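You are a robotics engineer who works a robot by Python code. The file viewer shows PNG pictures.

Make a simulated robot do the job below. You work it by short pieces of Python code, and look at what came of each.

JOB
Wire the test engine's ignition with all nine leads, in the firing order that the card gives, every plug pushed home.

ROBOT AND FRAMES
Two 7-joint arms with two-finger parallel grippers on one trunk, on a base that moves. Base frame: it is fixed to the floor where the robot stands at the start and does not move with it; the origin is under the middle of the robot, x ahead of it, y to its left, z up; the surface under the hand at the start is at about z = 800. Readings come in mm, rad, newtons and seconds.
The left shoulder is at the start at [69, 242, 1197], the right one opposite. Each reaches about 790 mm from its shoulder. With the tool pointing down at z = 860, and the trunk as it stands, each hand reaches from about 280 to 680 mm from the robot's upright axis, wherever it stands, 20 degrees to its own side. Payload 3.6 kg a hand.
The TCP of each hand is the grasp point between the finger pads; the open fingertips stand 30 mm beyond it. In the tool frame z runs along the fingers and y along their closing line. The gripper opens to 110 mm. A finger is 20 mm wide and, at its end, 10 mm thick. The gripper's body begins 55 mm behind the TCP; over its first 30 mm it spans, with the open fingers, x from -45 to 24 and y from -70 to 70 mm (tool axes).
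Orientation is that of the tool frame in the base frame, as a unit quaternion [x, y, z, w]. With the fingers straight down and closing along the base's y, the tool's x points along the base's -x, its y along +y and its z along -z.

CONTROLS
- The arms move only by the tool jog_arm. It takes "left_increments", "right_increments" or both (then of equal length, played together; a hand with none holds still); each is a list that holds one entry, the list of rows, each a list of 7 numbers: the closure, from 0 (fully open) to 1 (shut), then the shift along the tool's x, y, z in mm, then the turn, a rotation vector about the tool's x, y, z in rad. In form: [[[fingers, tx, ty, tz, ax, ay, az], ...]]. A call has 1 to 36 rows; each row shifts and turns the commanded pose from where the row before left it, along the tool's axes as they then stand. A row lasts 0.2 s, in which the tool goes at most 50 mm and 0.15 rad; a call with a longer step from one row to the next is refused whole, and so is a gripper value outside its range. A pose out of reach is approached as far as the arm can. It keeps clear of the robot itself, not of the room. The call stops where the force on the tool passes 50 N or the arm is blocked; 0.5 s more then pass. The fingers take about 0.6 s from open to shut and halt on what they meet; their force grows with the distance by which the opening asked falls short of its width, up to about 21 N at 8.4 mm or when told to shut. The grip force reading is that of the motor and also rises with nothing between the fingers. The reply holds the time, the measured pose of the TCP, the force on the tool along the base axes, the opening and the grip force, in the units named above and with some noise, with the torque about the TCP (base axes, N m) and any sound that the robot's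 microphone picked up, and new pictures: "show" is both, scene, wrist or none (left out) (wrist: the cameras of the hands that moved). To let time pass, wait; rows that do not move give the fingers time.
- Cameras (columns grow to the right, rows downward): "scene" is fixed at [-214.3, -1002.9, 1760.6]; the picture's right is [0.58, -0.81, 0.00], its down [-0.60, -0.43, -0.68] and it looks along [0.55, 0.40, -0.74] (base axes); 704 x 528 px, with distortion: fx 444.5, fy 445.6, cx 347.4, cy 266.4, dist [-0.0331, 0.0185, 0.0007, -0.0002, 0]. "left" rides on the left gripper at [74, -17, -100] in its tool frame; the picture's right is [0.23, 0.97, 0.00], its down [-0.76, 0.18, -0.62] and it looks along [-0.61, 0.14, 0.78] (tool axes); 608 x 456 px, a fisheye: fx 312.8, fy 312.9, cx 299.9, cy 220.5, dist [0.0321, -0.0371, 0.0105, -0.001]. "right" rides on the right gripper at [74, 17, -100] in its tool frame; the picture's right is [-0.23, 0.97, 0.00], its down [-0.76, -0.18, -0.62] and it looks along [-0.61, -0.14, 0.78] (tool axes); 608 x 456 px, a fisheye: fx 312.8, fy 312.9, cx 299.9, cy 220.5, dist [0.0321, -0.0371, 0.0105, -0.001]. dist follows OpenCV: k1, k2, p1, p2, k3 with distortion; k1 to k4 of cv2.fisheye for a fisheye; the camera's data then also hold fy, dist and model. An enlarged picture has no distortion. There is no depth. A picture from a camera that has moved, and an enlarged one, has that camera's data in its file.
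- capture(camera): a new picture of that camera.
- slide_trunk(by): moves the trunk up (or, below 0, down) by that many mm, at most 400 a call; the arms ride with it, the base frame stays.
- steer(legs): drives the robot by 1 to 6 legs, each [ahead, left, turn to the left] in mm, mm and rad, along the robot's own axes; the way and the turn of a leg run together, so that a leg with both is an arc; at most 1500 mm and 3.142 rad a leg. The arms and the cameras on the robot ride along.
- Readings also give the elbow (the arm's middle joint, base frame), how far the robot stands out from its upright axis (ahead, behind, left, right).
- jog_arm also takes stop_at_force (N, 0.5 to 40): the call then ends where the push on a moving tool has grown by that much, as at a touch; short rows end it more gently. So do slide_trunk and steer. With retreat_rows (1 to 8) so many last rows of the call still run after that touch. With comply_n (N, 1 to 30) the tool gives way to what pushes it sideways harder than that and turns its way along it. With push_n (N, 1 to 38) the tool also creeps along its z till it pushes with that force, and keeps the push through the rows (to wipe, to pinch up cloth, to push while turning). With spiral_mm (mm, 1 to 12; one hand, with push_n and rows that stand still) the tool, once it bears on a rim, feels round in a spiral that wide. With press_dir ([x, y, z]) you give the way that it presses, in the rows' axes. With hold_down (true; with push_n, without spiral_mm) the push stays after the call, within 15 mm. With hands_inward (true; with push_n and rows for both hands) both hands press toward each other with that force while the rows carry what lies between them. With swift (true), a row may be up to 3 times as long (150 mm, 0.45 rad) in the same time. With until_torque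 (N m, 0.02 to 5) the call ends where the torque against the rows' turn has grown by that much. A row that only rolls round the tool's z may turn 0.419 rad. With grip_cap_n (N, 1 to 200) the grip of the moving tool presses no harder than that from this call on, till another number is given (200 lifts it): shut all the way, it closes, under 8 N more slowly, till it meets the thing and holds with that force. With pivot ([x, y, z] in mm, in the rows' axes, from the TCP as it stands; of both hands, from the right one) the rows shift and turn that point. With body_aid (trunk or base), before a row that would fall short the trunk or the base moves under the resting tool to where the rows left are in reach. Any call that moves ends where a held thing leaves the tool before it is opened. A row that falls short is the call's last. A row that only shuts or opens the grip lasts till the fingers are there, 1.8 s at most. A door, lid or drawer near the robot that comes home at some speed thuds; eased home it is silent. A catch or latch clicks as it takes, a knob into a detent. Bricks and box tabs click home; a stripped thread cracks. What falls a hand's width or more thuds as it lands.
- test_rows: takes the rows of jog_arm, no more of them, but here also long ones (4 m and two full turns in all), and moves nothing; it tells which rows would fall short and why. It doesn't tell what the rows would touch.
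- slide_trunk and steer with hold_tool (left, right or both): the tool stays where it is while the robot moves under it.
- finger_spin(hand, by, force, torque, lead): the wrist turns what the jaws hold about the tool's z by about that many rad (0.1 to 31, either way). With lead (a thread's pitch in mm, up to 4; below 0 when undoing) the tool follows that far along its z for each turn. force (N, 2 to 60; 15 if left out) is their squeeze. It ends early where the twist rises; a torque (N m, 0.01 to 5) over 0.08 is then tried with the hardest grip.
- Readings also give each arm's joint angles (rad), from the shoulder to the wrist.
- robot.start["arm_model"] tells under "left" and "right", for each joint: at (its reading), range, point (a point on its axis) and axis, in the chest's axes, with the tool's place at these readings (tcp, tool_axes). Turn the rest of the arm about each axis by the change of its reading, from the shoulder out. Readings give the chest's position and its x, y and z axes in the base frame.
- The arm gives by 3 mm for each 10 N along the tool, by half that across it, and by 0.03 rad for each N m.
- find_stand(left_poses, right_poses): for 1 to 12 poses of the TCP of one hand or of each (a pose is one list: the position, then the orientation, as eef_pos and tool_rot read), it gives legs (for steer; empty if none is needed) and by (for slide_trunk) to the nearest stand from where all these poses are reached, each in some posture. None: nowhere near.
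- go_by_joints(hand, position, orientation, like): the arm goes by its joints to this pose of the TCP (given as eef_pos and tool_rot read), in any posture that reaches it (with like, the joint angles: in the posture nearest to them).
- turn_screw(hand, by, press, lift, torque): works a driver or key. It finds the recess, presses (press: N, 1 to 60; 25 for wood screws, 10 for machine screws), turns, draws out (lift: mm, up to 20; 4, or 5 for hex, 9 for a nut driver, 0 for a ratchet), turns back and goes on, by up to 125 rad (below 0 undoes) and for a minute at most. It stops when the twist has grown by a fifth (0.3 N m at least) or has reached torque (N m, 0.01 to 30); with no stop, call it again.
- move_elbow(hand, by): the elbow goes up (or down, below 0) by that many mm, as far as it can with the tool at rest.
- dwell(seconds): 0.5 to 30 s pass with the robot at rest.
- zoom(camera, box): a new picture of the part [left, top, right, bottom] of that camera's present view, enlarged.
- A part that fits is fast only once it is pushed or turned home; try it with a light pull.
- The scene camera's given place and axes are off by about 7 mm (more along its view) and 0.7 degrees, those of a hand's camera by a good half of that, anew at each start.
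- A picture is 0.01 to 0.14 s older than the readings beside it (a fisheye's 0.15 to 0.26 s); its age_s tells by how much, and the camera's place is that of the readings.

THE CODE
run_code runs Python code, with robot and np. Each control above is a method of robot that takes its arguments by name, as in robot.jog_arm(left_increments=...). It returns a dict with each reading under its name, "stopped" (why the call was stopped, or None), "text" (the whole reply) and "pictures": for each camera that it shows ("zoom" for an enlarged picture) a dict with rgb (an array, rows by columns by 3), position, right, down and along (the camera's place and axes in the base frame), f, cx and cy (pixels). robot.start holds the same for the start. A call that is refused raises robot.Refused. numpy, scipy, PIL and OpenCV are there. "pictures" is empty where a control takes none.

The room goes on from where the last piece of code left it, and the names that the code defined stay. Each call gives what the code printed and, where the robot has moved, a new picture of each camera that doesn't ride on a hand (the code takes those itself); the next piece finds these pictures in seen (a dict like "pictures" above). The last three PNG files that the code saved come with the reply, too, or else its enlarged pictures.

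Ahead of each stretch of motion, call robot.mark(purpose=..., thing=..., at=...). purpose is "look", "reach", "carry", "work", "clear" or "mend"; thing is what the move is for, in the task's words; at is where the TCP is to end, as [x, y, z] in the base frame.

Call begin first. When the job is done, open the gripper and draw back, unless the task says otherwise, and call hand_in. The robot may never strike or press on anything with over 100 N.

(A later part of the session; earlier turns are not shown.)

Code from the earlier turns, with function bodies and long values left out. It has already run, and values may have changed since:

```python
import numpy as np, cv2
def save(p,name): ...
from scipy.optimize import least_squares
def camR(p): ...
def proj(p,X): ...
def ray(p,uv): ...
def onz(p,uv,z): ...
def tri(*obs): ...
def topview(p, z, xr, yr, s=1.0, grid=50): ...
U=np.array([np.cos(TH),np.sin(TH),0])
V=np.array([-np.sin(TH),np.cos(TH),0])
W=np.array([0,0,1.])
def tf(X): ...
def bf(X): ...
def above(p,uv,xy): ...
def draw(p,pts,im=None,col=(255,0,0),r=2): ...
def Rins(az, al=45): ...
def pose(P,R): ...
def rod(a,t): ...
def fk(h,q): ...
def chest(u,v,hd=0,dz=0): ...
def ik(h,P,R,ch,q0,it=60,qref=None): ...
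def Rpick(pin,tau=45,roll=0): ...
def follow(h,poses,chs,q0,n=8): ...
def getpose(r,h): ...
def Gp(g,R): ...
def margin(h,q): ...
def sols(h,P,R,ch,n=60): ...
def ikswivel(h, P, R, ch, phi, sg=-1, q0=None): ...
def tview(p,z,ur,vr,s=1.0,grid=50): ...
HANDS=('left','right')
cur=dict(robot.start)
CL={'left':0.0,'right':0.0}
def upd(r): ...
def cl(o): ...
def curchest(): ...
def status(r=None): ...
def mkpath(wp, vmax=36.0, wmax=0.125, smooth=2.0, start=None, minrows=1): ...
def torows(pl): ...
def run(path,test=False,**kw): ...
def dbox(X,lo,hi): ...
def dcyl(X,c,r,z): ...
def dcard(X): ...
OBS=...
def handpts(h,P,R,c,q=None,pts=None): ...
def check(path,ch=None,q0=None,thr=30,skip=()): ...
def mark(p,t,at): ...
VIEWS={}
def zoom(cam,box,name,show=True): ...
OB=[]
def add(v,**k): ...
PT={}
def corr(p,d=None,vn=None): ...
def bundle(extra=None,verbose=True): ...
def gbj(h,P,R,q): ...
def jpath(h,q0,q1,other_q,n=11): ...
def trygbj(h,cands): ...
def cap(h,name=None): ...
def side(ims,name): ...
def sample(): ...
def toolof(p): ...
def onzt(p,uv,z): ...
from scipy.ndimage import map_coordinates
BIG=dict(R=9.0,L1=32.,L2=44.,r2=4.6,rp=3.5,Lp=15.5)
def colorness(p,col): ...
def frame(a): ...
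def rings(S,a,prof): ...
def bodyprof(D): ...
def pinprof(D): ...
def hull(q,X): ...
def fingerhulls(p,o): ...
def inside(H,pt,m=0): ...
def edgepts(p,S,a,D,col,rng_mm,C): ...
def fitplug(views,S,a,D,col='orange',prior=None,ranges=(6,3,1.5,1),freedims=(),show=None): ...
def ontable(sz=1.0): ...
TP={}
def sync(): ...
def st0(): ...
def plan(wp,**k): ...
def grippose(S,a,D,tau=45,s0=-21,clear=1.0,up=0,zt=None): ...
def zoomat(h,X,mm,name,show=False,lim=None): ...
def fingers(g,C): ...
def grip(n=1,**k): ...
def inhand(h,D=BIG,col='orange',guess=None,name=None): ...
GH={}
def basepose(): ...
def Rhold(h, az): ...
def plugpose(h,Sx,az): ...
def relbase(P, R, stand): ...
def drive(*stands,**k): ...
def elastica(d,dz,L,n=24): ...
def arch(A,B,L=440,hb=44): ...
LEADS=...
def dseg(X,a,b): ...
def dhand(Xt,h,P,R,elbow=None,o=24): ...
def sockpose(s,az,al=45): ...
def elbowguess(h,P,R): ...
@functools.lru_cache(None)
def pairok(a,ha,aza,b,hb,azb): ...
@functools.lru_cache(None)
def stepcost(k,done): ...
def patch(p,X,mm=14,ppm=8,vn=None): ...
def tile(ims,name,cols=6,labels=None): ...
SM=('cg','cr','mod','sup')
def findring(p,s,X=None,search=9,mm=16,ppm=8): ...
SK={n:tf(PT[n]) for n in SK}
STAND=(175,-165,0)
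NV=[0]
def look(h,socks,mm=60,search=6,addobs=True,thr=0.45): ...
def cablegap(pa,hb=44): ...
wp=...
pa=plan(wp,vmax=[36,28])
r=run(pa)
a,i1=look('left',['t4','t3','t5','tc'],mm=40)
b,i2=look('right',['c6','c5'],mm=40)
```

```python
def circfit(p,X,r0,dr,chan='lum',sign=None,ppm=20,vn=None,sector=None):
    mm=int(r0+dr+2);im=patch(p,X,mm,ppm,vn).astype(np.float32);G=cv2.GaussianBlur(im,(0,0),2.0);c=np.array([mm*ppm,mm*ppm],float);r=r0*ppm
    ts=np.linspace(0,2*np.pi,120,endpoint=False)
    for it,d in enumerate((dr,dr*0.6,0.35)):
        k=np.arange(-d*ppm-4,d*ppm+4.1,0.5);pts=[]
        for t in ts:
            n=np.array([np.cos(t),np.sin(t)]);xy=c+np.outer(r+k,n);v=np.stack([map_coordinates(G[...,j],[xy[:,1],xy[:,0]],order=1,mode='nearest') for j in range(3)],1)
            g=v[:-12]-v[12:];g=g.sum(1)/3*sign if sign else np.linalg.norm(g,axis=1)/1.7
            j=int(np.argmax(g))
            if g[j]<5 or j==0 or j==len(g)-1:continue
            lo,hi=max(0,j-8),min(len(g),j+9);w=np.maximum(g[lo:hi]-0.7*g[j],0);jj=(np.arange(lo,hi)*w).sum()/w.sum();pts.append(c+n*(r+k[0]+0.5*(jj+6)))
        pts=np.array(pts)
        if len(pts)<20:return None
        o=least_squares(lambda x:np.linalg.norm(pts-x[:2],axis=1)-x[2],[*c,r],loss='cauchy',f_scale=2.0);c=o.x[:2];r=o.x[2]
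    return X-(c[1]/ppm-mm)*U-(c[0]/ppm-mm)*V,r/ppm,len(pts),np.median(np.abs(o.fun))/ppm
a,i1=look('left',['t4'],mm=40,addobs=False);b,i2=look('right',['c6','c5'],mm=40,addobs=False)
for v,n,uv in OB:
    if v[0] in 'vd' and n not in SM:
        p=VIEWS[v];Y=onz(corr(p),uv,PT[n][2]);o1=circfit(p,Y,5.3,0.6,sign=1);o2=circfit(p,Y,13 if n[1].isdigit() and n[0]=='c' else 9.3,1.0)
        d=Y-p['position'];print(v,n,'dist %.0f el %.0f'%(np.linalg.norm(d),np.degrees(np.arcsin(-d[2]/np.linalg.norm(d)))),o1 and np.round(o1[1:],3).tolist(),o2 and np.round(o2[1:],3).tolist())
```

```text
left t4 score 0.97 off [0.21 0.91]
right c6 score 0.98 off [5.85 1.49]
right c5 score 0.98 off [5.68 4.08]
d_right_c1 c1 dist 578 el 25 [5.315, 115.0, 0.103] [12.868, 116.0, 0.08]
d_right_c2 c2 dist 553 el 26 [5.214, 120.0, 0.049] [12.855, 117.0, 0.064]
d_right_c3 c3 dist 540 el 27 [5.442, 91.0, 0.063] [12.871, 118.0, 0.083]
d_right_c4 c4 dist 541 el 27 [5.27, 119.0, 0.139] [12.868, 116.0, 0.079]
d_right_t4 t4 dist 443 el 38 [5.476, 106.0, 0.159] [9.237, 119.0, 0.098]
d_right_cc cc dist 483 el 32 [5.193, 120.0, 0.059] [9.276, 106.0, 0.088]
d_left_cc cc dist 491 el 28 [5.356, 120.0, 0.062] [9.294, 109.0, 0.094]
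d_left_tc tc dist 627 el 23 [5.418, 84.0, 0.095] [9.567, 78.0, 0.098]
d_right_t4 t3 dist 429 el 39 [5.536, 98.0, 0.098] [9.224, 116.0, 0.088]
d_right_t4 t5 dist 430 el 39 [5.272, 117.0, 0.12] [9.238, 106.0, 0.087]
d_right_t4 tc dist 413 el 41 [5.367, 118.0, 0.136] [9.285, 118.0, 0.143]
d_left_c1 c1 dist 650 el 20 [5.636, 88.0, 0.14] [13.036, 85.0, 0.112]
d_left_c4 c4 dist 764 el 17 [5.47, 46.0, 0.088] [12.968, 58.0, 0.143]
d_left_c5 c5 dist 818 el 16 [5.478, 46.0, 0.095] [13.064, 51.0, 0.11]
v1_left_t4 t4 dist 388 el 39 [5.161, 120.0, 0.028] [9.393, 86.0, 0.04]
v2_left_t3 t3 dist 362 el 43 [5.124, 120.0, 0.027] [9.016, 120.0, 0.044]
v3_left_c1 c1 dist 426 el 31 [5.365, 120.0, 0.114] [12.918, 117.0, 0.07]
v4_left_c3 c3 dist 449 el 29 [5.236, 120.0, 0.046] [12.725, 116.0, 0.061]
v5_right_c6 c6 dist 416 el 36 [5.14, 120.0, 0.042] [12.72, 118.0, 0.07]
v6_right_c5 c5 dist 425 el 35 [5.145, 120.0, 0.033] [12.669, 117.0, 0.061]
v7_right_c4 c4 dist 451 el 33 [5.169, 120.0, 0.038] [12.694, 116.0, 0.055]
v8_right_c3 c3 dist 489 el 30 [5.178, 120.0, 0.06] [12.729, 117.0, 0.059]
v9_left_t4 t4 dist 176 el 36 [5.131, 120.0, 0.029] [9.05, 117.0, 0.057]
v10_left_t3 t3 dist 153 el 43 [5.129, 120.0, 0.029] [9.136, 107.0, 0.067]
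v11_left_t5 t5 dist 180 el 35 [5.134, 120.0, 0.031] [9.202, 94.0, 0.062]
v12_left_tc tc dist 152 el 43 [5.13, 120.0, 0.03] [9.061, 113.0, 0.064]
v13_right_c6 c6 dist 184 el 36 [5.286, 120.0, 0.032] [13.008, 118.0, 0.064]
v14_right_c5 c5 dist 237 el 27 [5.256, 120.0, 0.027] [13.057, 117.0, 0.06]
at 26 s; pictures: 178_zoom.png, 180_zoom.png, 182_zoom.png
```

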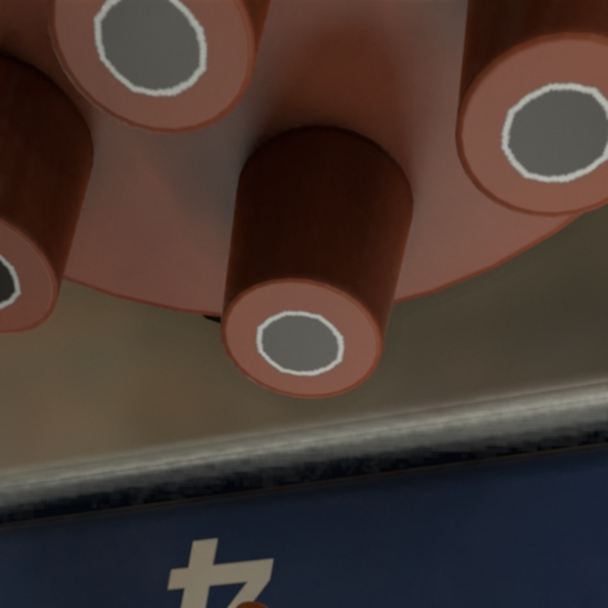

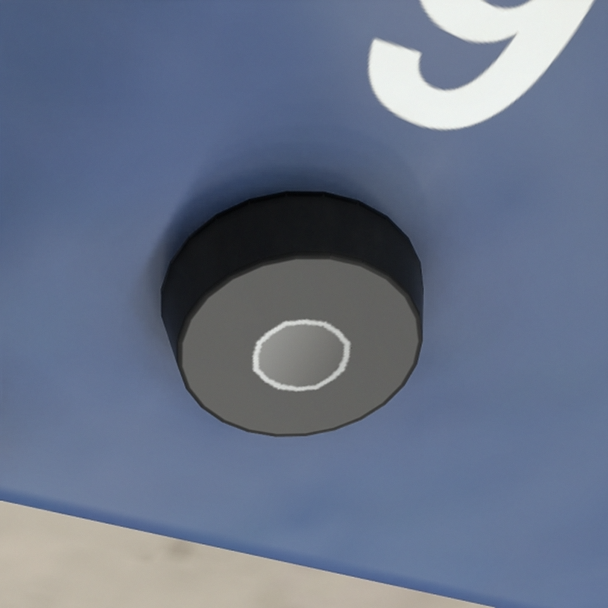

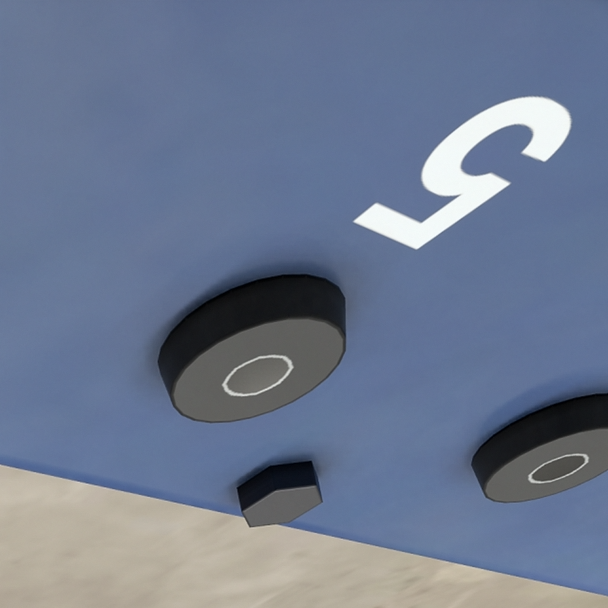

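```python
BIG.update(rp=3.85,Lp=16.1)
RING={'big':5.13,'small':3.13}
def locate(h,s,X0=None,mm=40,search=8):
    X0=PT[s] if X0 is None else X0;NV[0]+=1;v='v%d_%s_%s'%(NV[0],h,s);z=zoomat(h,X0,mm,v)
    Y,uv,sc,im=findring(z,s,X0,search=search);r0=RING['small' if s in SM else 'big'];o=circfit(z,Y,r0+0.05,0.5,sign=1)
    if o is None:print(h,s,'no ring',sc);return None,im
    c=corr(z)['position'];X=c+(o[0]-c)*r0/o[1]
    print(h,s,'score %.2f r %.3f n %d res %.3f'%(sc,o[1],o[2],o[3]),'vs map',tf(X-PT[s]));return X,im
GH['left']=(np.array([11.4,-0.1,39.3]),np.array([np.sin(np.radians(45)),0,np.cos(np.radians(45))]))
GH['right']=(np.array([9.7,0.0,38.9]),np.array([np.sin(np.radians(45.7)),0,np.cos(np.radians(45.7))]))
TG={};JOB={'left':('t4',35),'right':('c6',-42)}
for h in HANDS:TG[h],_=locate(h,JOB[h][0])
wp={h:[plugpose(h,TG[h]+(BIG['Lp']+5)*W,JOB[h][1])] for h in HANDS}
pa=plan(wp,vmax=14,smooth=1.5);check(pa,thr=50)
mark('carry','orange lead',wp['right'][-1][0]);r=run(pa);status(r)
def gap(h,D=BIG):
    P,R=toolof(cap(h));tip=P+R@(GH[h][0]+D['Lp']*GH[h][1]);return TG[h]-tip,R@GH[h][1]
def overlay(h,D=BIG,mm=70,X=None):
    X=TG[h] if X is None else X;z=zoomat(h,X+12*W,mm,'ov'+h);q=corr(z);P,R=toolof(z);im=np.asarray(z['rgb']).astype(np.uint8).copy();S=P+R@GH[h][0];a=R@GH[h][1]
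    for prof in(bodyprof(D),pinprof(D)):cv2.polylines(im,[np.round(hull(q,rings(S,a,prof))*8).astype(np.int32)],True,(0,255,255),1,cv2.LINE_AA,3)
    cv2.drawMarker(im,tuple(np.round(proj(q,X)[0]).astype(int).tolist()),(255,0,0),0,10,1);return im
for h in HANDS:
    X,_=locate(h,JOB[h][0],TG[h],search=4);print('  change',tf(X-TG[h]));TG[h]=X;g,a=gap(h);print(h,'socket - tip',tf(g),'axis',tf(a))
side([overlay(h) for h in HANDS],'fit.png')
```

```text
left t4 score 0.97 r 5.131 n 120 res 0.030 vs map [0.18 0.93 0.03]
right c6 score 0.99 r 5.287 n 120 res 0.031 vs map [ 2.53 -0.87  3.27]
check 4 {'hands': (186.2, 0), ('left', 'finger', 'engine'): (40.4, 4), ('left', 'finger', 'dist'): (27.4, 4), ('right', 'finger', 'engine'): (31.0, 4), ('right', 'arm', 'card'): (37.2, 4)}
left tcp(t) [ 681.4 -136.6  978. ] F [-0.1 -0.8 -0.2] open 16.3 gf 21.4 q [ 0.96  0.47 -1.39  1.72  0.73 -1.05  1.06] el [ 444.  199. 1143.]
right tcp(t) [ 810.8 -374.2 1002.1] F [-0.4 -0.5  0.1] open 16.4 gf 20.9 q [ 1.06  0.65 -1.18  1.18  1.66 -0.78 -0.23] el [ 443. -571. 1191.]
base [ 175.6 -161.2] -0.1 chest z 1320.2 t 27.4
left t4 score 0.90 r 5.084 n 120 res 0.026 vs map [-0.76 -0.48 -0.71]
  change [-0.94 -1.41 -0.74]
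left socket - tip [-0.65 -0.73 -6.26] axis [ 0.  0. -1.]
right c6 score 0.21 r 5.350 n 31 res 0.051 vs map [-1.22 -7.79  6.18]
  change [-3.75 -6.92  2.9 ]
right socket - tip [-3.58 -7.48  0.32] axis [ 0. -0. -1.]
at 27 s; pictures: scene, fit.png
```

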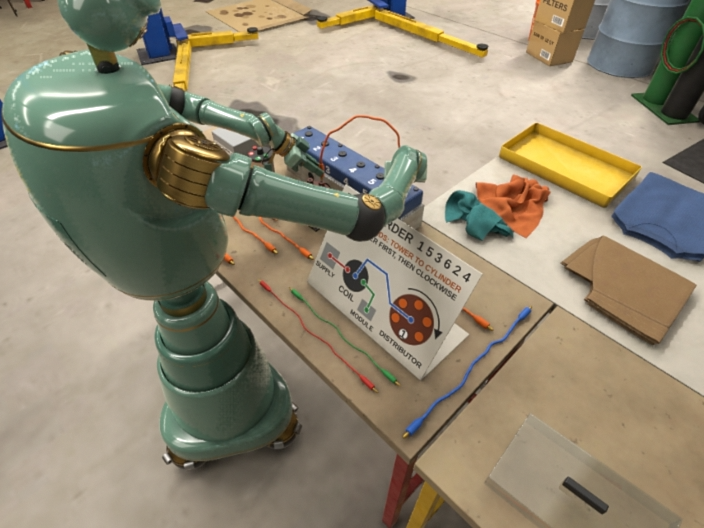

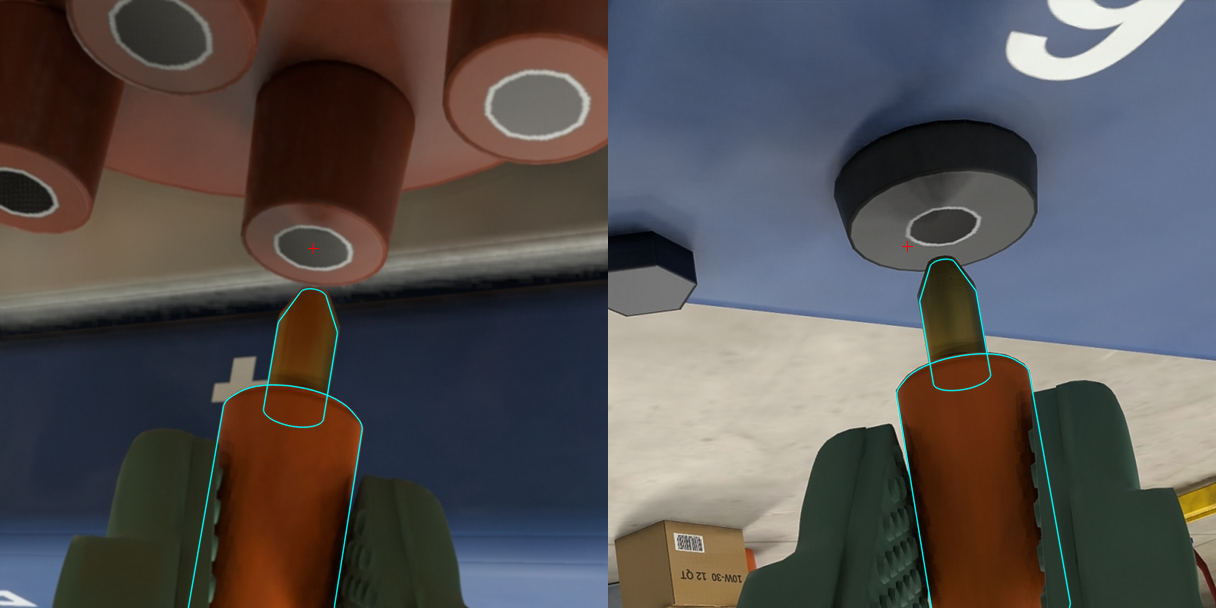

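```python
def locate(h,s,X0=None,mm=40,search=10):
    X0=PT[s] if X0 is None else X0;NV[0]+=1;v='v%d_%s_%s'%(NV[0],h,s);z=zoomat(h,X0,mm,v)
    Y,uv,sc,im=findring(z,s,X0,search=search,mm=search+7);r0=RING['small' if s in SM else 'big'];o=circfit(z,Y,r0+0.05,0.5,sign=1)
    if o is None or sc<0.4:print(h,s,'no ring',sc);return None,im
    c=corr(z)['position'];X=c+(o[0]-c)*r0/o[1]
    print(h,s,'score %.2f r %.3f n %d res %.3f'%(sc,o[1],o[2],o[3]),'vs map',tf(X-PT[s]));return X,im
for k in range(2):
  for h in HANDS:
    X,_=locate(h,JOB[h][0]);TG[h]=X;g,a=gap(h);print(h,'socket - tip',tf(g),'axis',tf(a),'cam-tool vs reading',tf(toolof(cap(h))[0]-cur[h+'_eef_pos']),'vs aim',tf(toolof(cap(h))[0]-wp[h][-1][0]))
side([overlay(h) for h in HANDS],'fit.png')
```

```text
left t4 score 0.90 r 5.082 n 120 res 0.027 vs map [-0.71 -0.52 -0.77]
left socket - tip [-0.6  -0.77 -6.32] axis [ 0.  0. -1.] cam-tool vs reading [-2.95 -0.26 -1.78] vs aim [-0.25 -0.61  0.53]
right c6 score 0.88 r 5.101 n 120 res 0.026 vs map [ 3.19  1.45 -0.42]
right socket - tip [ 0.83  1.76 -6.28] axis [ 0. -0. -1.] cam-tool vs reading [ 0.46 -0.57 -1.45] vs aim [-0.34  0.78 -2.41]
left t4 score 0.91 r 5.081 n 120 res 0.027 vs map [-0.69 -0.53 -0.78]
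left socket - tip [-0.58 -0.78 -6.34] axis [ 0.  0. -1.] cam-tool vs reading [-2.95 -0.26 -1.78] vs aim [-0.25 -0.61  0.53]
right c6 score 0.90 r 5.101 n 120 res 0.026 vs map [ 3.19  1.45 -0.42]
right socket - tip [ 0.83  1.76 -6.28] axis [ 0. -0. -1.] cam-tool vs reading [ 0.46 -0.57 -1.45] vs aim [-0.34  0.78 -2.41]
at 27 s; pictures: fit.png
```

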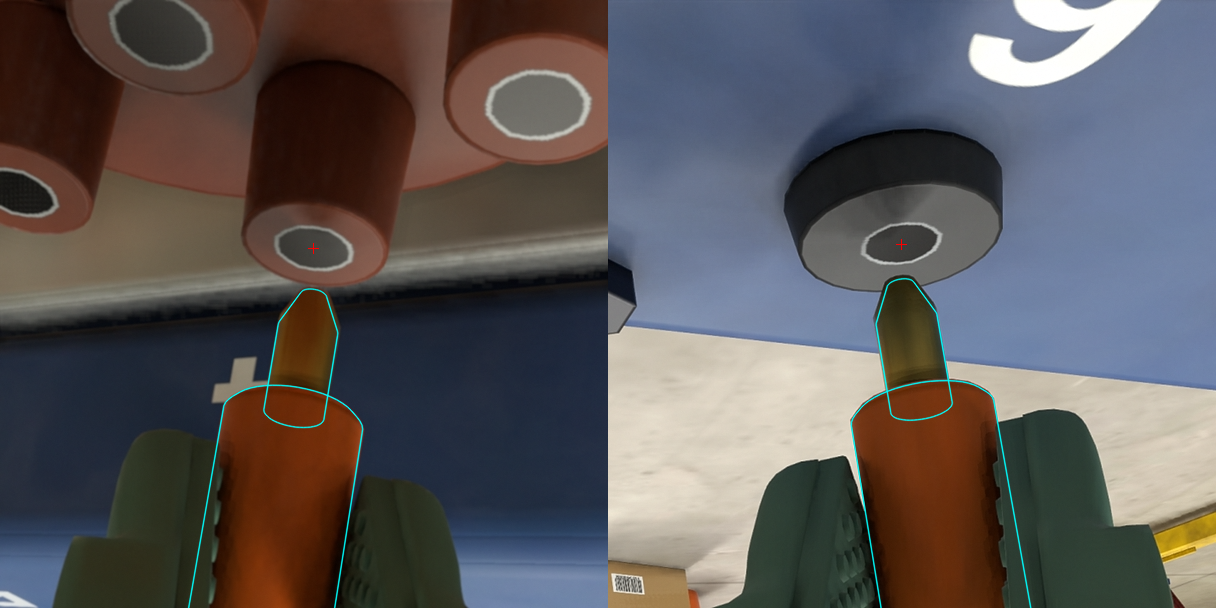

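```python
def moves(d,**kw):
    # d: {hand:[world shifts]}; grip stays
    sync();k={}
    for h,l in d.items():k[h+'_increments']=[[[float(CL[h])]+[float(x) for x in TP[h][1].T@np.asarray(v,float)]+[0.,0.,0.] for v in l]]
    return upd(robot.jog_arm(**k,**kw))
def brief(r,hs=HANDS):
    print('stopped:',r['stopped'])
    for h in hs:print(' ',h,'tcp',tf(cur[h+'_eef_pos']).round(1),'F',tf(r[h+'_wrist_force']).round(1),'meanF',tf(r[h+'_mean force']).round(1) if h+'_mean force' in r else None,'M',r[h+'_moment'],'open',r[h+'_opening'])
    for l in r['text'].split('\n'):
        if not any(l.startswith(x) for x in('left_','right_','clock','trunk t','robot x','stands','chest')):print('  >',l)
g,_=gap('left');lat=g*[1,1,0]
mark('work','orange lead plug into distributor tower',TP['left'][0]-22*W)
r=moves({'left':[lat-2*W]+[-3.75*W]*6},stop_at_force=12);brief(r,['left'])
g,a=gap('left');print(tf(g))
f=inhand('left')
side([overlay('left'),f['ims'][0]],'fit.png')
```

```text
stopped: stopped in row 7 (left hand): the force on the tool changed by as much as was asked; the commanded pose now lies on the row's line, as far along as the tool got
  left tcp [ 679.5 -136.6  957.9] F [-1.3  0.2 -3.2] meanF None M [0.08, 0.05, -0.03] open 16.3
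  > left joints allow a turn about the tool's z of: [5.411, -2.793]
  > stopped in row 7 (left hand): the force on the tool changed by as much as was asked; the commanded pose now lies on the row's line, as far along as the tool got
[-0.47 -1.27 13.06]
left in hand: shoulder [12.17 -0.3  36.52] angle 40.5 1.9 tip [22.61  0.23 48.76] 31 0.56
at 30 s; pictures: scene, fit.png
```

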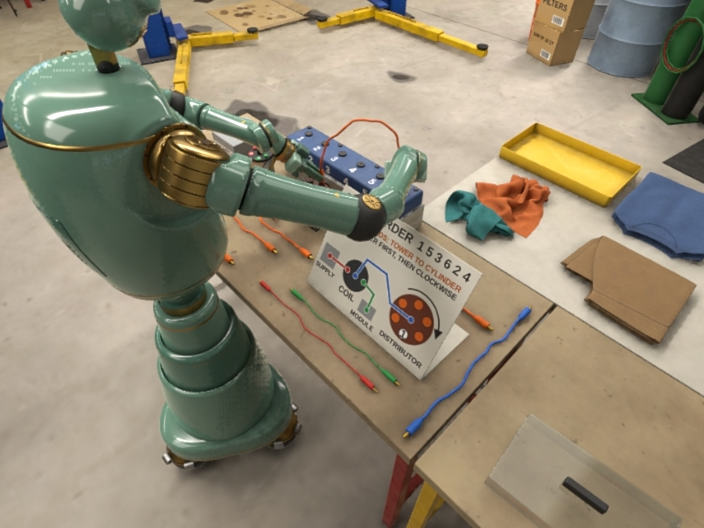

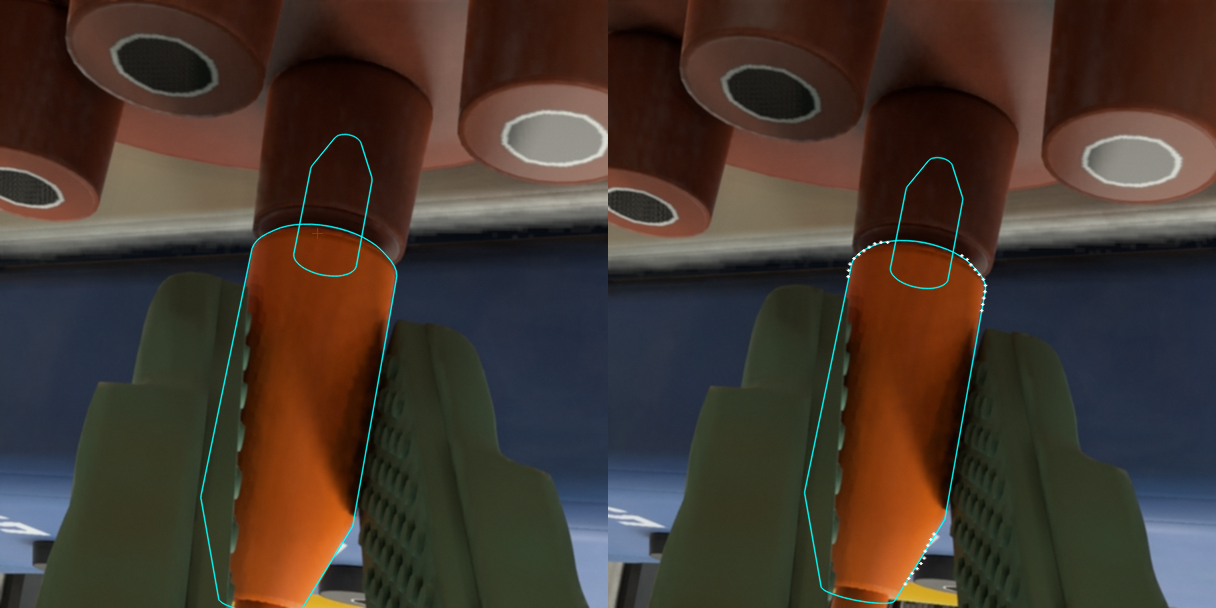

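```python
GH['left']=(np.array([11.4,-0.1,39.3]),np.array([0.7071,0,0.7071]))
def press(h,N,n=6,**kw):
    sync();d=TP[h][1].T@(-W)
    return upd(robot.jog_arm(**{h+'_increments':[[[float(CL[h]),0,0,0,0,0,0]]*n]},push_n=N,press_dir=[float(x) for x in d],**kw))
mark('work','orange lead plug into distributor tower',TP['left'][0]-3*W)
r=press('left',22);brief(r,['left'])
g,a=gap('left');print(tf(g))
z=zoomat('left',TG['left'],45,'seat');side([overlay('left'),z['rgb']],'fit.png')
```

```text
stopped: None
  left tcp [ 679.6 -136.   954.7] F [-4.6  5.4 20.9] meanF [-2.6  3.8 13.8] M [-0.12, -0.16, 0.04] open 16.3
  > left joints allow a turn about the tool's z of: [5.411, -2.793]
  > heard: snap
[-0.3  -0.48 15.17]
at 31 s; pictures: scene, fit.png
```

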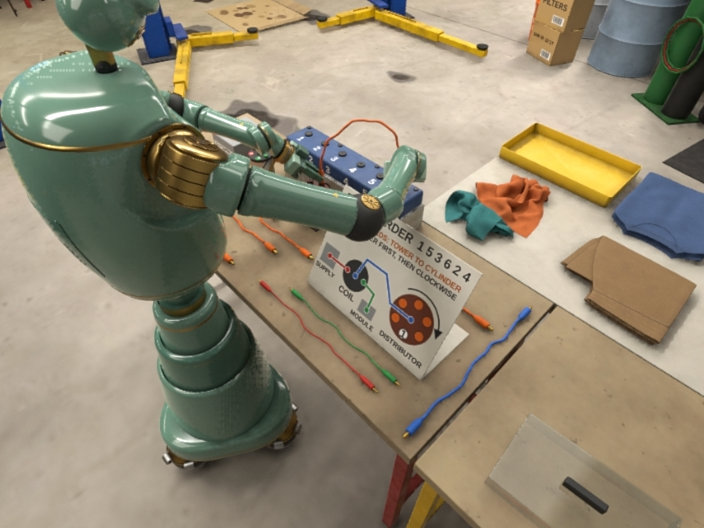

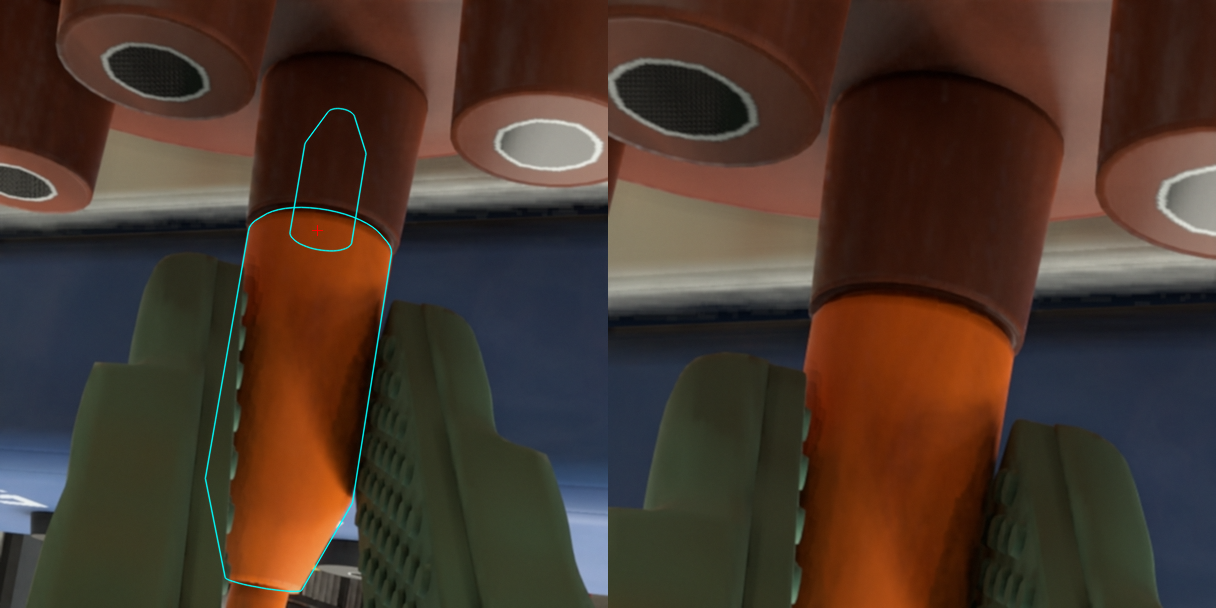

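```python
h='right';TG[h],_=locate(h,'c6');g,_=gap(h);print(tf(g));lat=g*[1,1,0]
mark('work','orange lead plug into cylinder 6',TP[h][0]-22*W)
r=moves({h:[lat-2*W]+[(g[2]+2-10)/3*W]*3},stop_at_force=8);brief(r)
g,a=gap(h);print(tf(g))
if g[2]>6:
    r=press(h,22,7);brief(r);g,a=gap(h);print(tf(g))
z=zoomat(h,TG[h],45,'seat');side([overlay(h),z['rgb']],'fit.png')
```

```text
right c6 score 0.91 r 5.211 n 120 res 0.031 vs map [2.73 1.39 1.18]
[ 2.35  1.14 -7.21]
stopped: None
  left tcp [ 679.6 -136.   954.7] F [-1.7  4.5 19.9] meanF None M [-0.12, -0.14, 0.05] open 16.3
  right tcp [ 812.8 -374.3  986.4] F [-3.3 -1.7  3.5] meanF None M [-0.06, 0.09, 0.06] open 16.4
  > right joints allow a turn about the tool's z of: [3.316, -2.618]
[-0.06  0.4   9.29]
stopped: None
  left tcp [ 679.5 -136.1  954.6] F [ 1.8  3.  17.6] meanF [ 0.4  3.6 18.6] M [-0.15, -0.16, 0.08] open 16.3
  right tcp [ 810.8 -374.1  979.1] F [-7.6 -3.2 22.3] meanF [-5.6 -3.2 13.9] M [0.17, -0.15, 0.0] open 16.4
  > right joints allow a turn about the tool's z of: [4.014, -2.618]
  > heard: snap
[ 0.45  0.24 17.23]
at 34 s; pictures: scene, fit.png
```

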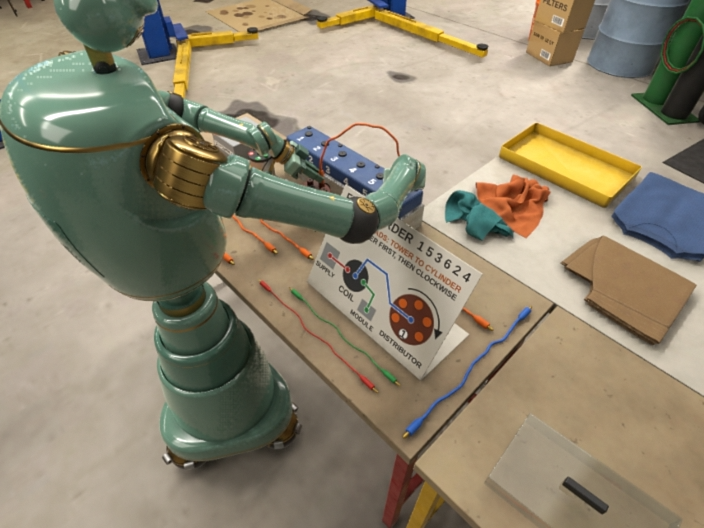

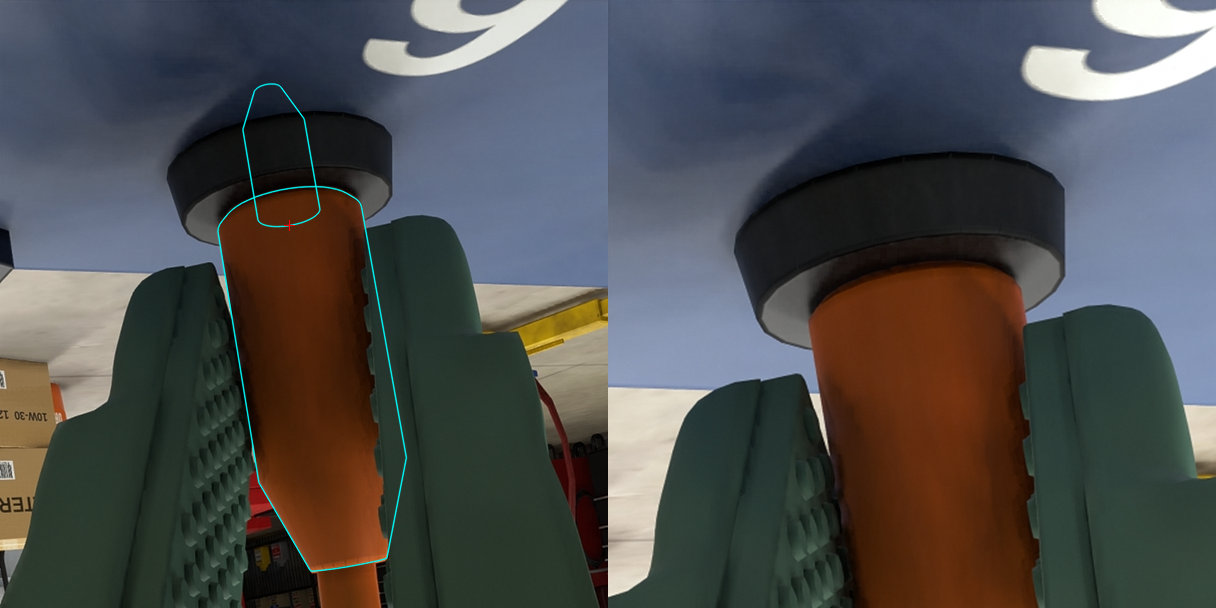

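```python
mark('work','orange lead: light pull on both plugs',TP['right'][0]+1*W)
Z0={h:cur[h+'_eef_pos'][2] for h in HANDS};F0={h:cur[h+'_wrist_force'][2] for h in HANDS}
r=moves({h:[F0[h]/10*W]*2+[0*W]*2 for h in HANDS});brief(r)
print({h:(F0[h]-r[h+'_mean force'][2])/(F0[h]/5) for h in HANDS})
```

```text
stopped: None
  left tcp [ 679.6 -136.1  954.7] F [ 1.2  2.6 12. ] meanF [ 0.5  2.6 13.1] M [-0.15, -0.18, 0.02] open 16.3
  right tcp [ 811.  -374.1  979.2] F [-6.5 -3.1 13.6] meanF [-6.6 -3.1 13.8] M [0.13, -0.14, 0.07] open 16.4
  > left joints allow a turn about the tool's z of: [5.411, -2.793]
  > right joints allow a turn about the tool's z of: [4.014, -2.618]
{'left': 1.2840909090909094, 'right': 1.9125560538116595}
at 35 s; pictures: scene
```

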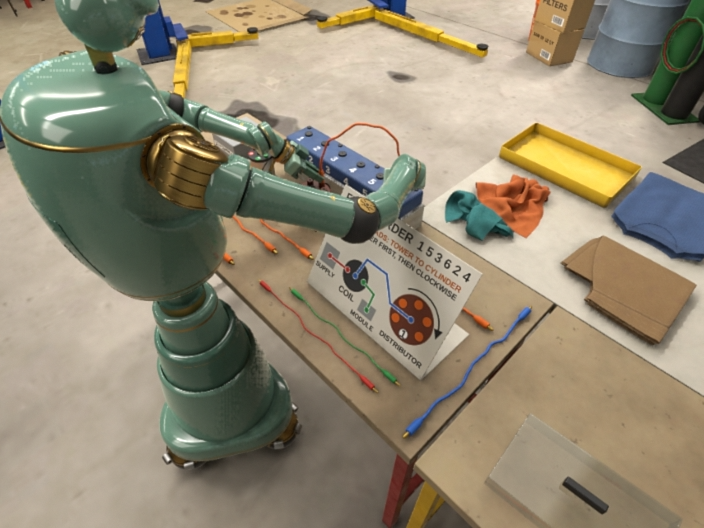

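```python
F1={h:r[h+'_mean force'][2] for h in HANDS}
r=moves({h:[2.5*W]*3+[0*W]*2 for h in HANDS});brief(r)
print({h:(F1[h]-r[h+'_mean force'][2])/7.5 for h in HANDS})
```

```text
stopped: None
  left tcp [ 680.5 -137.4  955.8] F [ 0.5  0.5 -3.6] meanF [-1.   2.  -0.5] M [0.02, -0.03, 0.05] open 16.3
  right tcp [ 812.2 -373.   980.6] F [-6.9 -2.3  4. ] meanF [-5.9 -2.1  3. ] M [0.08, 0.08, 0.09] open 16.4
  > left joints allow a turn about the tool's z of: [5.411, -2.793]
  > right joints allow a turn about the tool's z of: [3.316, -2.618]
{'left': 1.808, 'right': 1.4373333333333334}
at 36 s; pictures: scene
```

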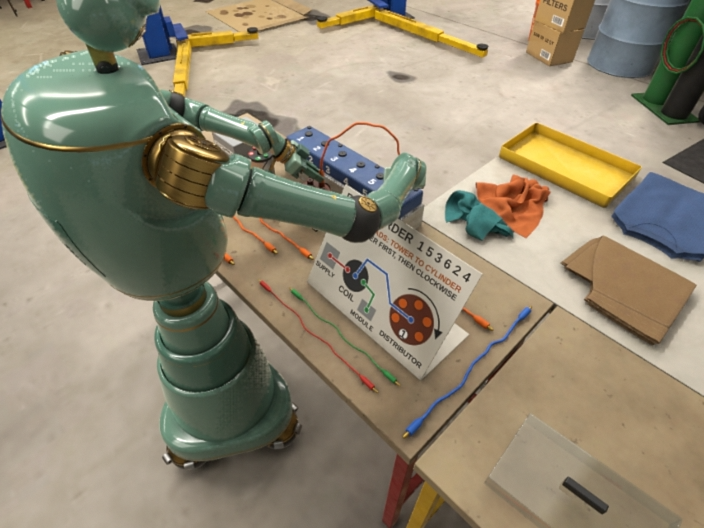

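```python
r=moves({'left':[0.7*W]*2+[0*W]*3,'right':[2.4*W]*2+[0*W]*3});brief(r)
side([zoomat(h,TG[h],45,'seat')['rgb'] for h in HANDS],'fit.png')
```

```text
stopped: None
  left tcp [ 680.8 -137.4  956. ] F [-0.8  0.9 -7. ] meanF [-1.4  0.7 -6.4] M [0.11, 0.12, -0.04] open 16.3
  right tcp [ 812.6 -372.9  980.9] F [-5.8 -0.6 -4.4] meanF [-5.7 -1.4 -3.4] M [-0.01, 0.2, 0.03] open 16.4
  > left joints allow a turn about the tool's z of: [5.411, -2.793]
  > right joints allow a turn about the tool's z of: [3.316, -2.618]
at 37 s; pictures: scene, fit.png
```

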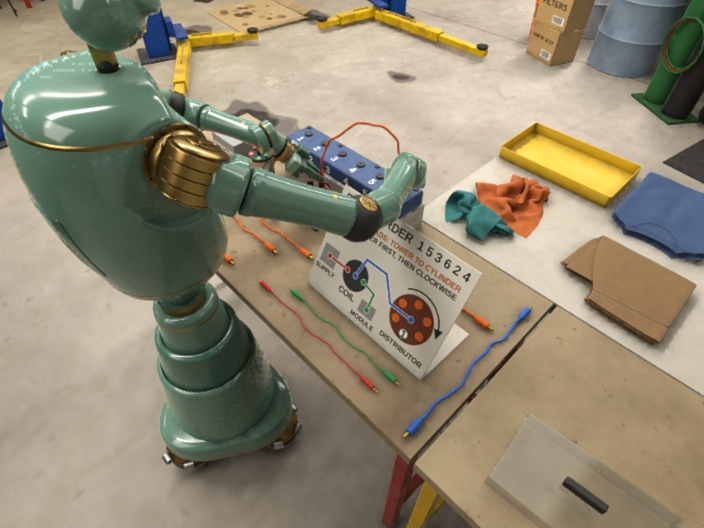

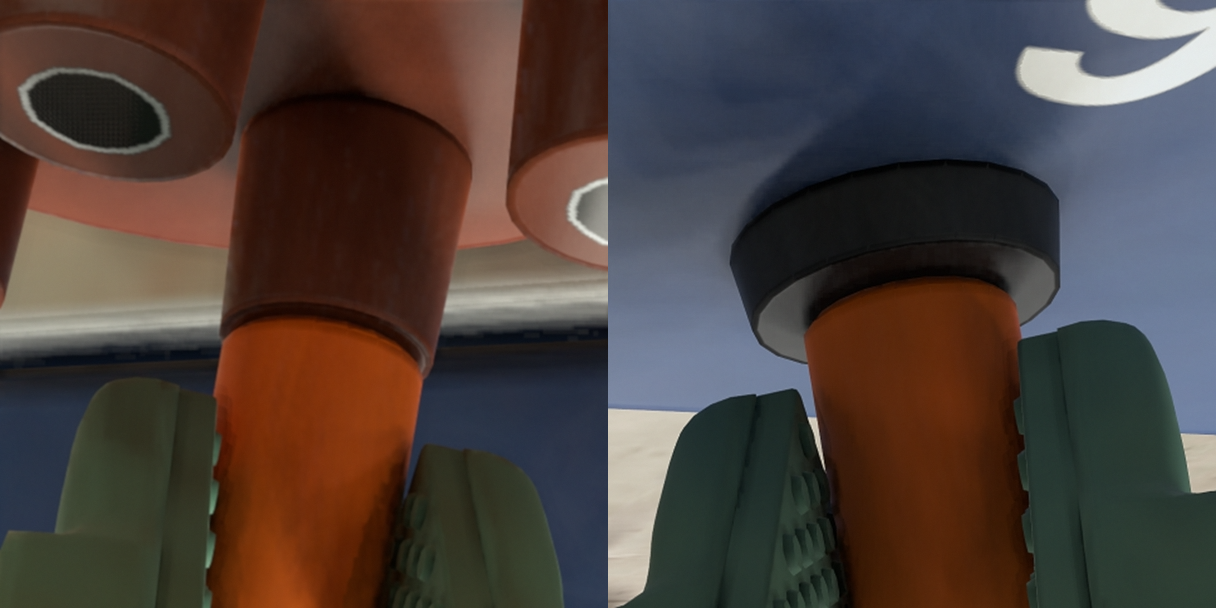

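```python
DONE=['6']
AR={k:arch(SK[a],SK[b],L) for k,(a,b,L) in LEADS.items()}
def archcheck(path,keys=None,thr=15):
    res={}
    for h in path:
        for i,(P,R,c) in enumerate(path[h]):
            for k in (keys or DONE):
                C,r_,wt=AR[k];d=dhand(C,h,P,R,None,max(18,110*(1-c)))-r_;j=int(np.argmin(d))
                if d[j]<thr and d[j]<res.get((h,k),(1e9,))[0]:res[h,k]=(round(float(d[j]),1),i,C[j].round(0).tolist())
    print('arches',res)
# plug places on the table (shoulder, pin direction), table frame
def fittable(view,S,a,D=BIG,col='orange'):
    f=fitplug([view],bf([S[0],S[1],800+D['R']]),bf(a),D,col,prior=ontable(0.3));print(tf(f['S']),tf(f['a']),f['n'],f['rms']);return f
ZT=800.
LE={'or3':{'left':fittable(VIEWS['b1'],(459,334),(0,1,0)),'right':fittable(VIEWS['ZR2'],(461,-190),(0,-1,0))}}
def release_rows(o=32,dz=-2.5):
    sync();return {h:[[cl(o)]+[float(x) for x in TP[h][1].T@(dz*W)]+[0.,0.,0.],[cl(o),0,0,0,0,0,0]] for h in HANDS}
NEXT=(160,30,0)
sync()
pre={}
for h in HANDS:
    P,R=grippose(LE['or3'][h]['S'],LE['or3'][h]['a'],BIG,tau=25,up=260);pre[h]=relbase(P,R,NEXT)
def back(h,d,up=0):
    P,R=TP[h];return (P-d*R[:,2]+up*W,R,cl(32))
wp={'left':[back('left',45),(*back('left',90,70)[:2],cl(36)),(*pre['left'],cl(40))],'right':[back('right',45),(*back('right',80,130)[:2],cl(36)),(*pre['right'],cl(40))]}
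CL.update(left=cl(32),right=cl(32));pa=plan(wp,vmax=[20,36,38]);CL.update(left=1.,right=1.)
check(pa,thr=50);archcheck(pa);run(pa,test=True)
```

```text
[459.25 334.86 808.91] [ 0.  1. -0.] 115 0.13
[ 461.14 -189.66  808.91] [-0.01 -1.   -0.  ] 112 0.17
check 21 {('left', 'finger', 'engine'): (30.8, 0), ('left', 'finger', 'dist'): (8.1, 0), ('right', 'finger', 'engine'): (7.1, 0), ('right', 'arm', 'card'): (19.3, 0), 'hands': (188.4, 0), ('right', 'cam', 'card'): (45.0, 5), ('right', 'finger', 'card'): (21.4, 16)}
arches {('left', '6'): (-13.1, 0, [695.0, -148.0, 945.0]), ('right', '6'): (-12.4, 0, [826.0, -360.0, 971.0])}
21 rows: every row is in reach
at 37 s; pictures: scene
```

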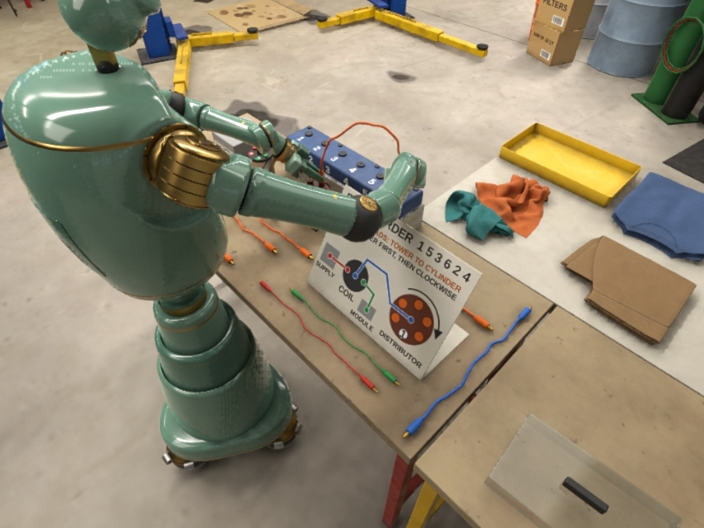

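```python
def release(o=32,dz=None,hs=HANDS):
    sync();k={}
    for h in hs:
        d=np.clip(cur[h+'_wrist_force'][2]/1.8,-3,0) if dz is None else dz
        k[h+'_increments']=[[[cl(o)]+[float(x) for x in TP[h][1].T@(d*W)]+[0.,0.,0.],[cl(o),0,0,0,0,0,0]]];CL[h]=cl(o)
    return upd(robot.jog_arm(**k))
P,R=grippose(LE['or3']['right']['S'],LE['or3']['right']['a'],BIG,tau=25,up=305);pre['right']=relbase(P,R,NEXT)
mark('clear','orange lead',pre['right'][0])
r=release();brief(r)
sync()
wp={'left':[back('left',45),(*back('left',90,70)[:2],cl(36)),(*pre['left'],cl(40))],'right':[back('right',45),(*back('right',80,140)[:2],cl(36)),(*pre['right'],cl(40))]}
pa=plan(wp,vmax=[20,36,38]);check(pa,thr=50)
r=run(pa);status(r)
z=zoom('scene',[250,90,450,240],'sc')
```

```text
stopped: None
  left tcp [ 680.2 -137.4  954.5] F [-0.7  0.3  0.3] meanF None M [0.02, -0.01, 0.03] open 32.3
  right tcp [ 814.6 -371.8  980.6] F [-0.3 -0.2 -0.3] meanF None M [-0.04, -0.01, 0.02] open 32.3
  > left joints allow a turn about the tool's z of: [5.411, -2.793]
  > right joints allow a turn about the tool's z of: [3.316, -2.618]
check 21 {('left', 'finger', 'engine'): (30.3, 0), ('left', 'finger', 'dist'): (4.7, 0), ('right', 'finger', 'engine'): (8.5, 0), ('right', 'arm', 'card'): (18.9, 0), 'hands': (188.5, 0), ('right', 'cam', 'card'): (46.2, 5)}
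left tcp(t) [ 473.4  119.4 1090.7] F [-0.4 -0.1  0.4] open 40.6 gf 0.1 q [ 1.63  0.95 -1.81  2.41  2.23 -2.34  0.77] el [ 415.  319. 1314.]
right tcp(t) [ 476.3 -354.3 1138.4] F [ 1.2  0.4 -0.7] open 39.9 gf 0.0 q [ 1.87  0.61 -1.85  2.33  2.46 -2.2   0.91] el [ 482. -557. 1377.]
base [ 175.6 -161.2] -0.1 chest z 1320.4 t 43.1
at 43 s; pictures: scene, sc.png
```

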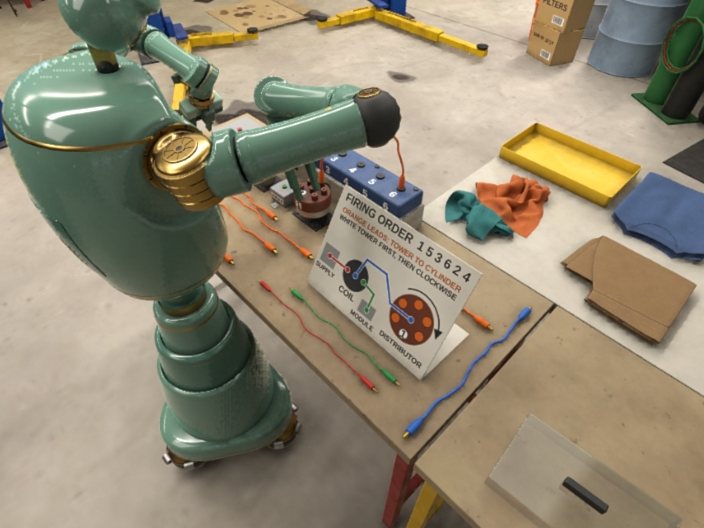

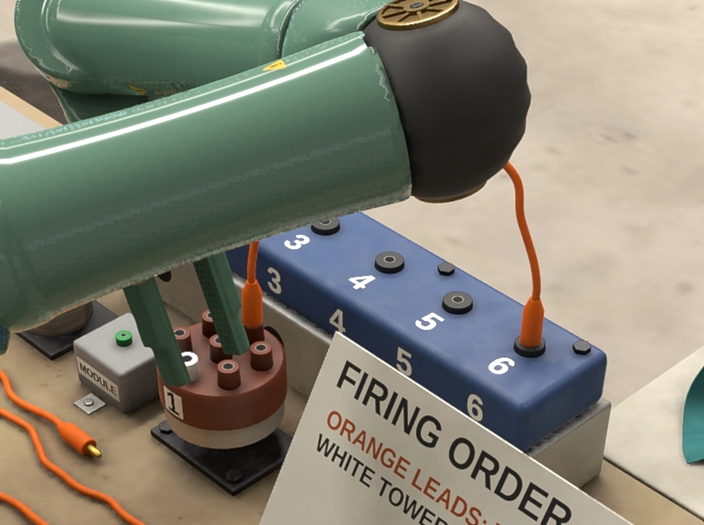

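```python
pr=cap('right','r5');pl=cap('left','l5')
mark('reach','orange lead',grippose(LE['or3']['right']['S'],LE['or3']['right']['a'],BIG)[0])
r=drive(NEXT);status(r)
def refit(name,D=BIG,col='orange',mm=100,sz=0.5,hs=HANDS,ranges=(8,4,1.5,1)):
    ims=[]
    for h in hs:
        f0=LE[name][h];z=zoomat(h,f0['S']-14*f0['a'],mm,'t_%s_%s_%d'%(name,h,int(cur['clock'])))
        f=fitplug([z],f0['S'],f0['a'],D,col,prior=ontable(sz),ranges=ranges);print(h,'plug',tf(f['S']),tf(f['a']),f['n'],f['rms'],'change',tf(f['S']-f0['S']));ims.append(f['ims'][0])
        if f['n']>50 and f['rms']<0.8:LE[name][h]=f
    return ims
ims=refit('or3');side(ims,'fit.png')
def downpath(name,D=BIG,up=22,o=36,tau=45,hs=HANDS):
    wp={h:[(*grippose(LE[name][h]['S'],LE[name][h]['a'],D,tau=tau,up=up+50),cl(o)),(*grippose(LE[name][h]['S'],LE[name][h]['a'],D,tau=tau,up=up),cl(o))] for h in hs}
    return plan(wp,vmax=[36,22])
pa=downpath('or3');check(pa);archcheck(pa);run(pa,test=True)
```

```text
left tcp(t) [ 458.2  310.9 1090.8] F [ 0.2  0.  -0.7] open 40.6 gf 0.0 q [ 1.63  0.95 -1.81  2.41  2.22 -2.34  0.77] el [ 401.  513. 1314.]
right tcp(t) [ 461.5 -163.1 1139.2] F [-0.7 -0.5  0.1] open 39.9 gf 0.0 q [ 1.87  0.61 -1.85  2.33  2.46 -2.2   0.91] el [ 466. -365. 1378.]
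base [157.5  31. ] 0.1 chest z 1320.4 t 45.1
left plug [460.35 333.71 808.93] [ 0.  1. -0.] 114 0.14 change [ 1.1  -1.15  0.02]
right plug [ 464.12 -193.74  808.88] [ 0. -1. -0.] 115 0.09 change [ 2.98 -4.07 -0.03]
check 11 {'hands': (72.5, 11), ('left', 'finger', 'table'): (23.0, 11), ('right', 'finger', 'table'): (23.0, 11)}
arches {}
11 rows: every row is in reach
at 45 s; pictures: scene, fit.png
```

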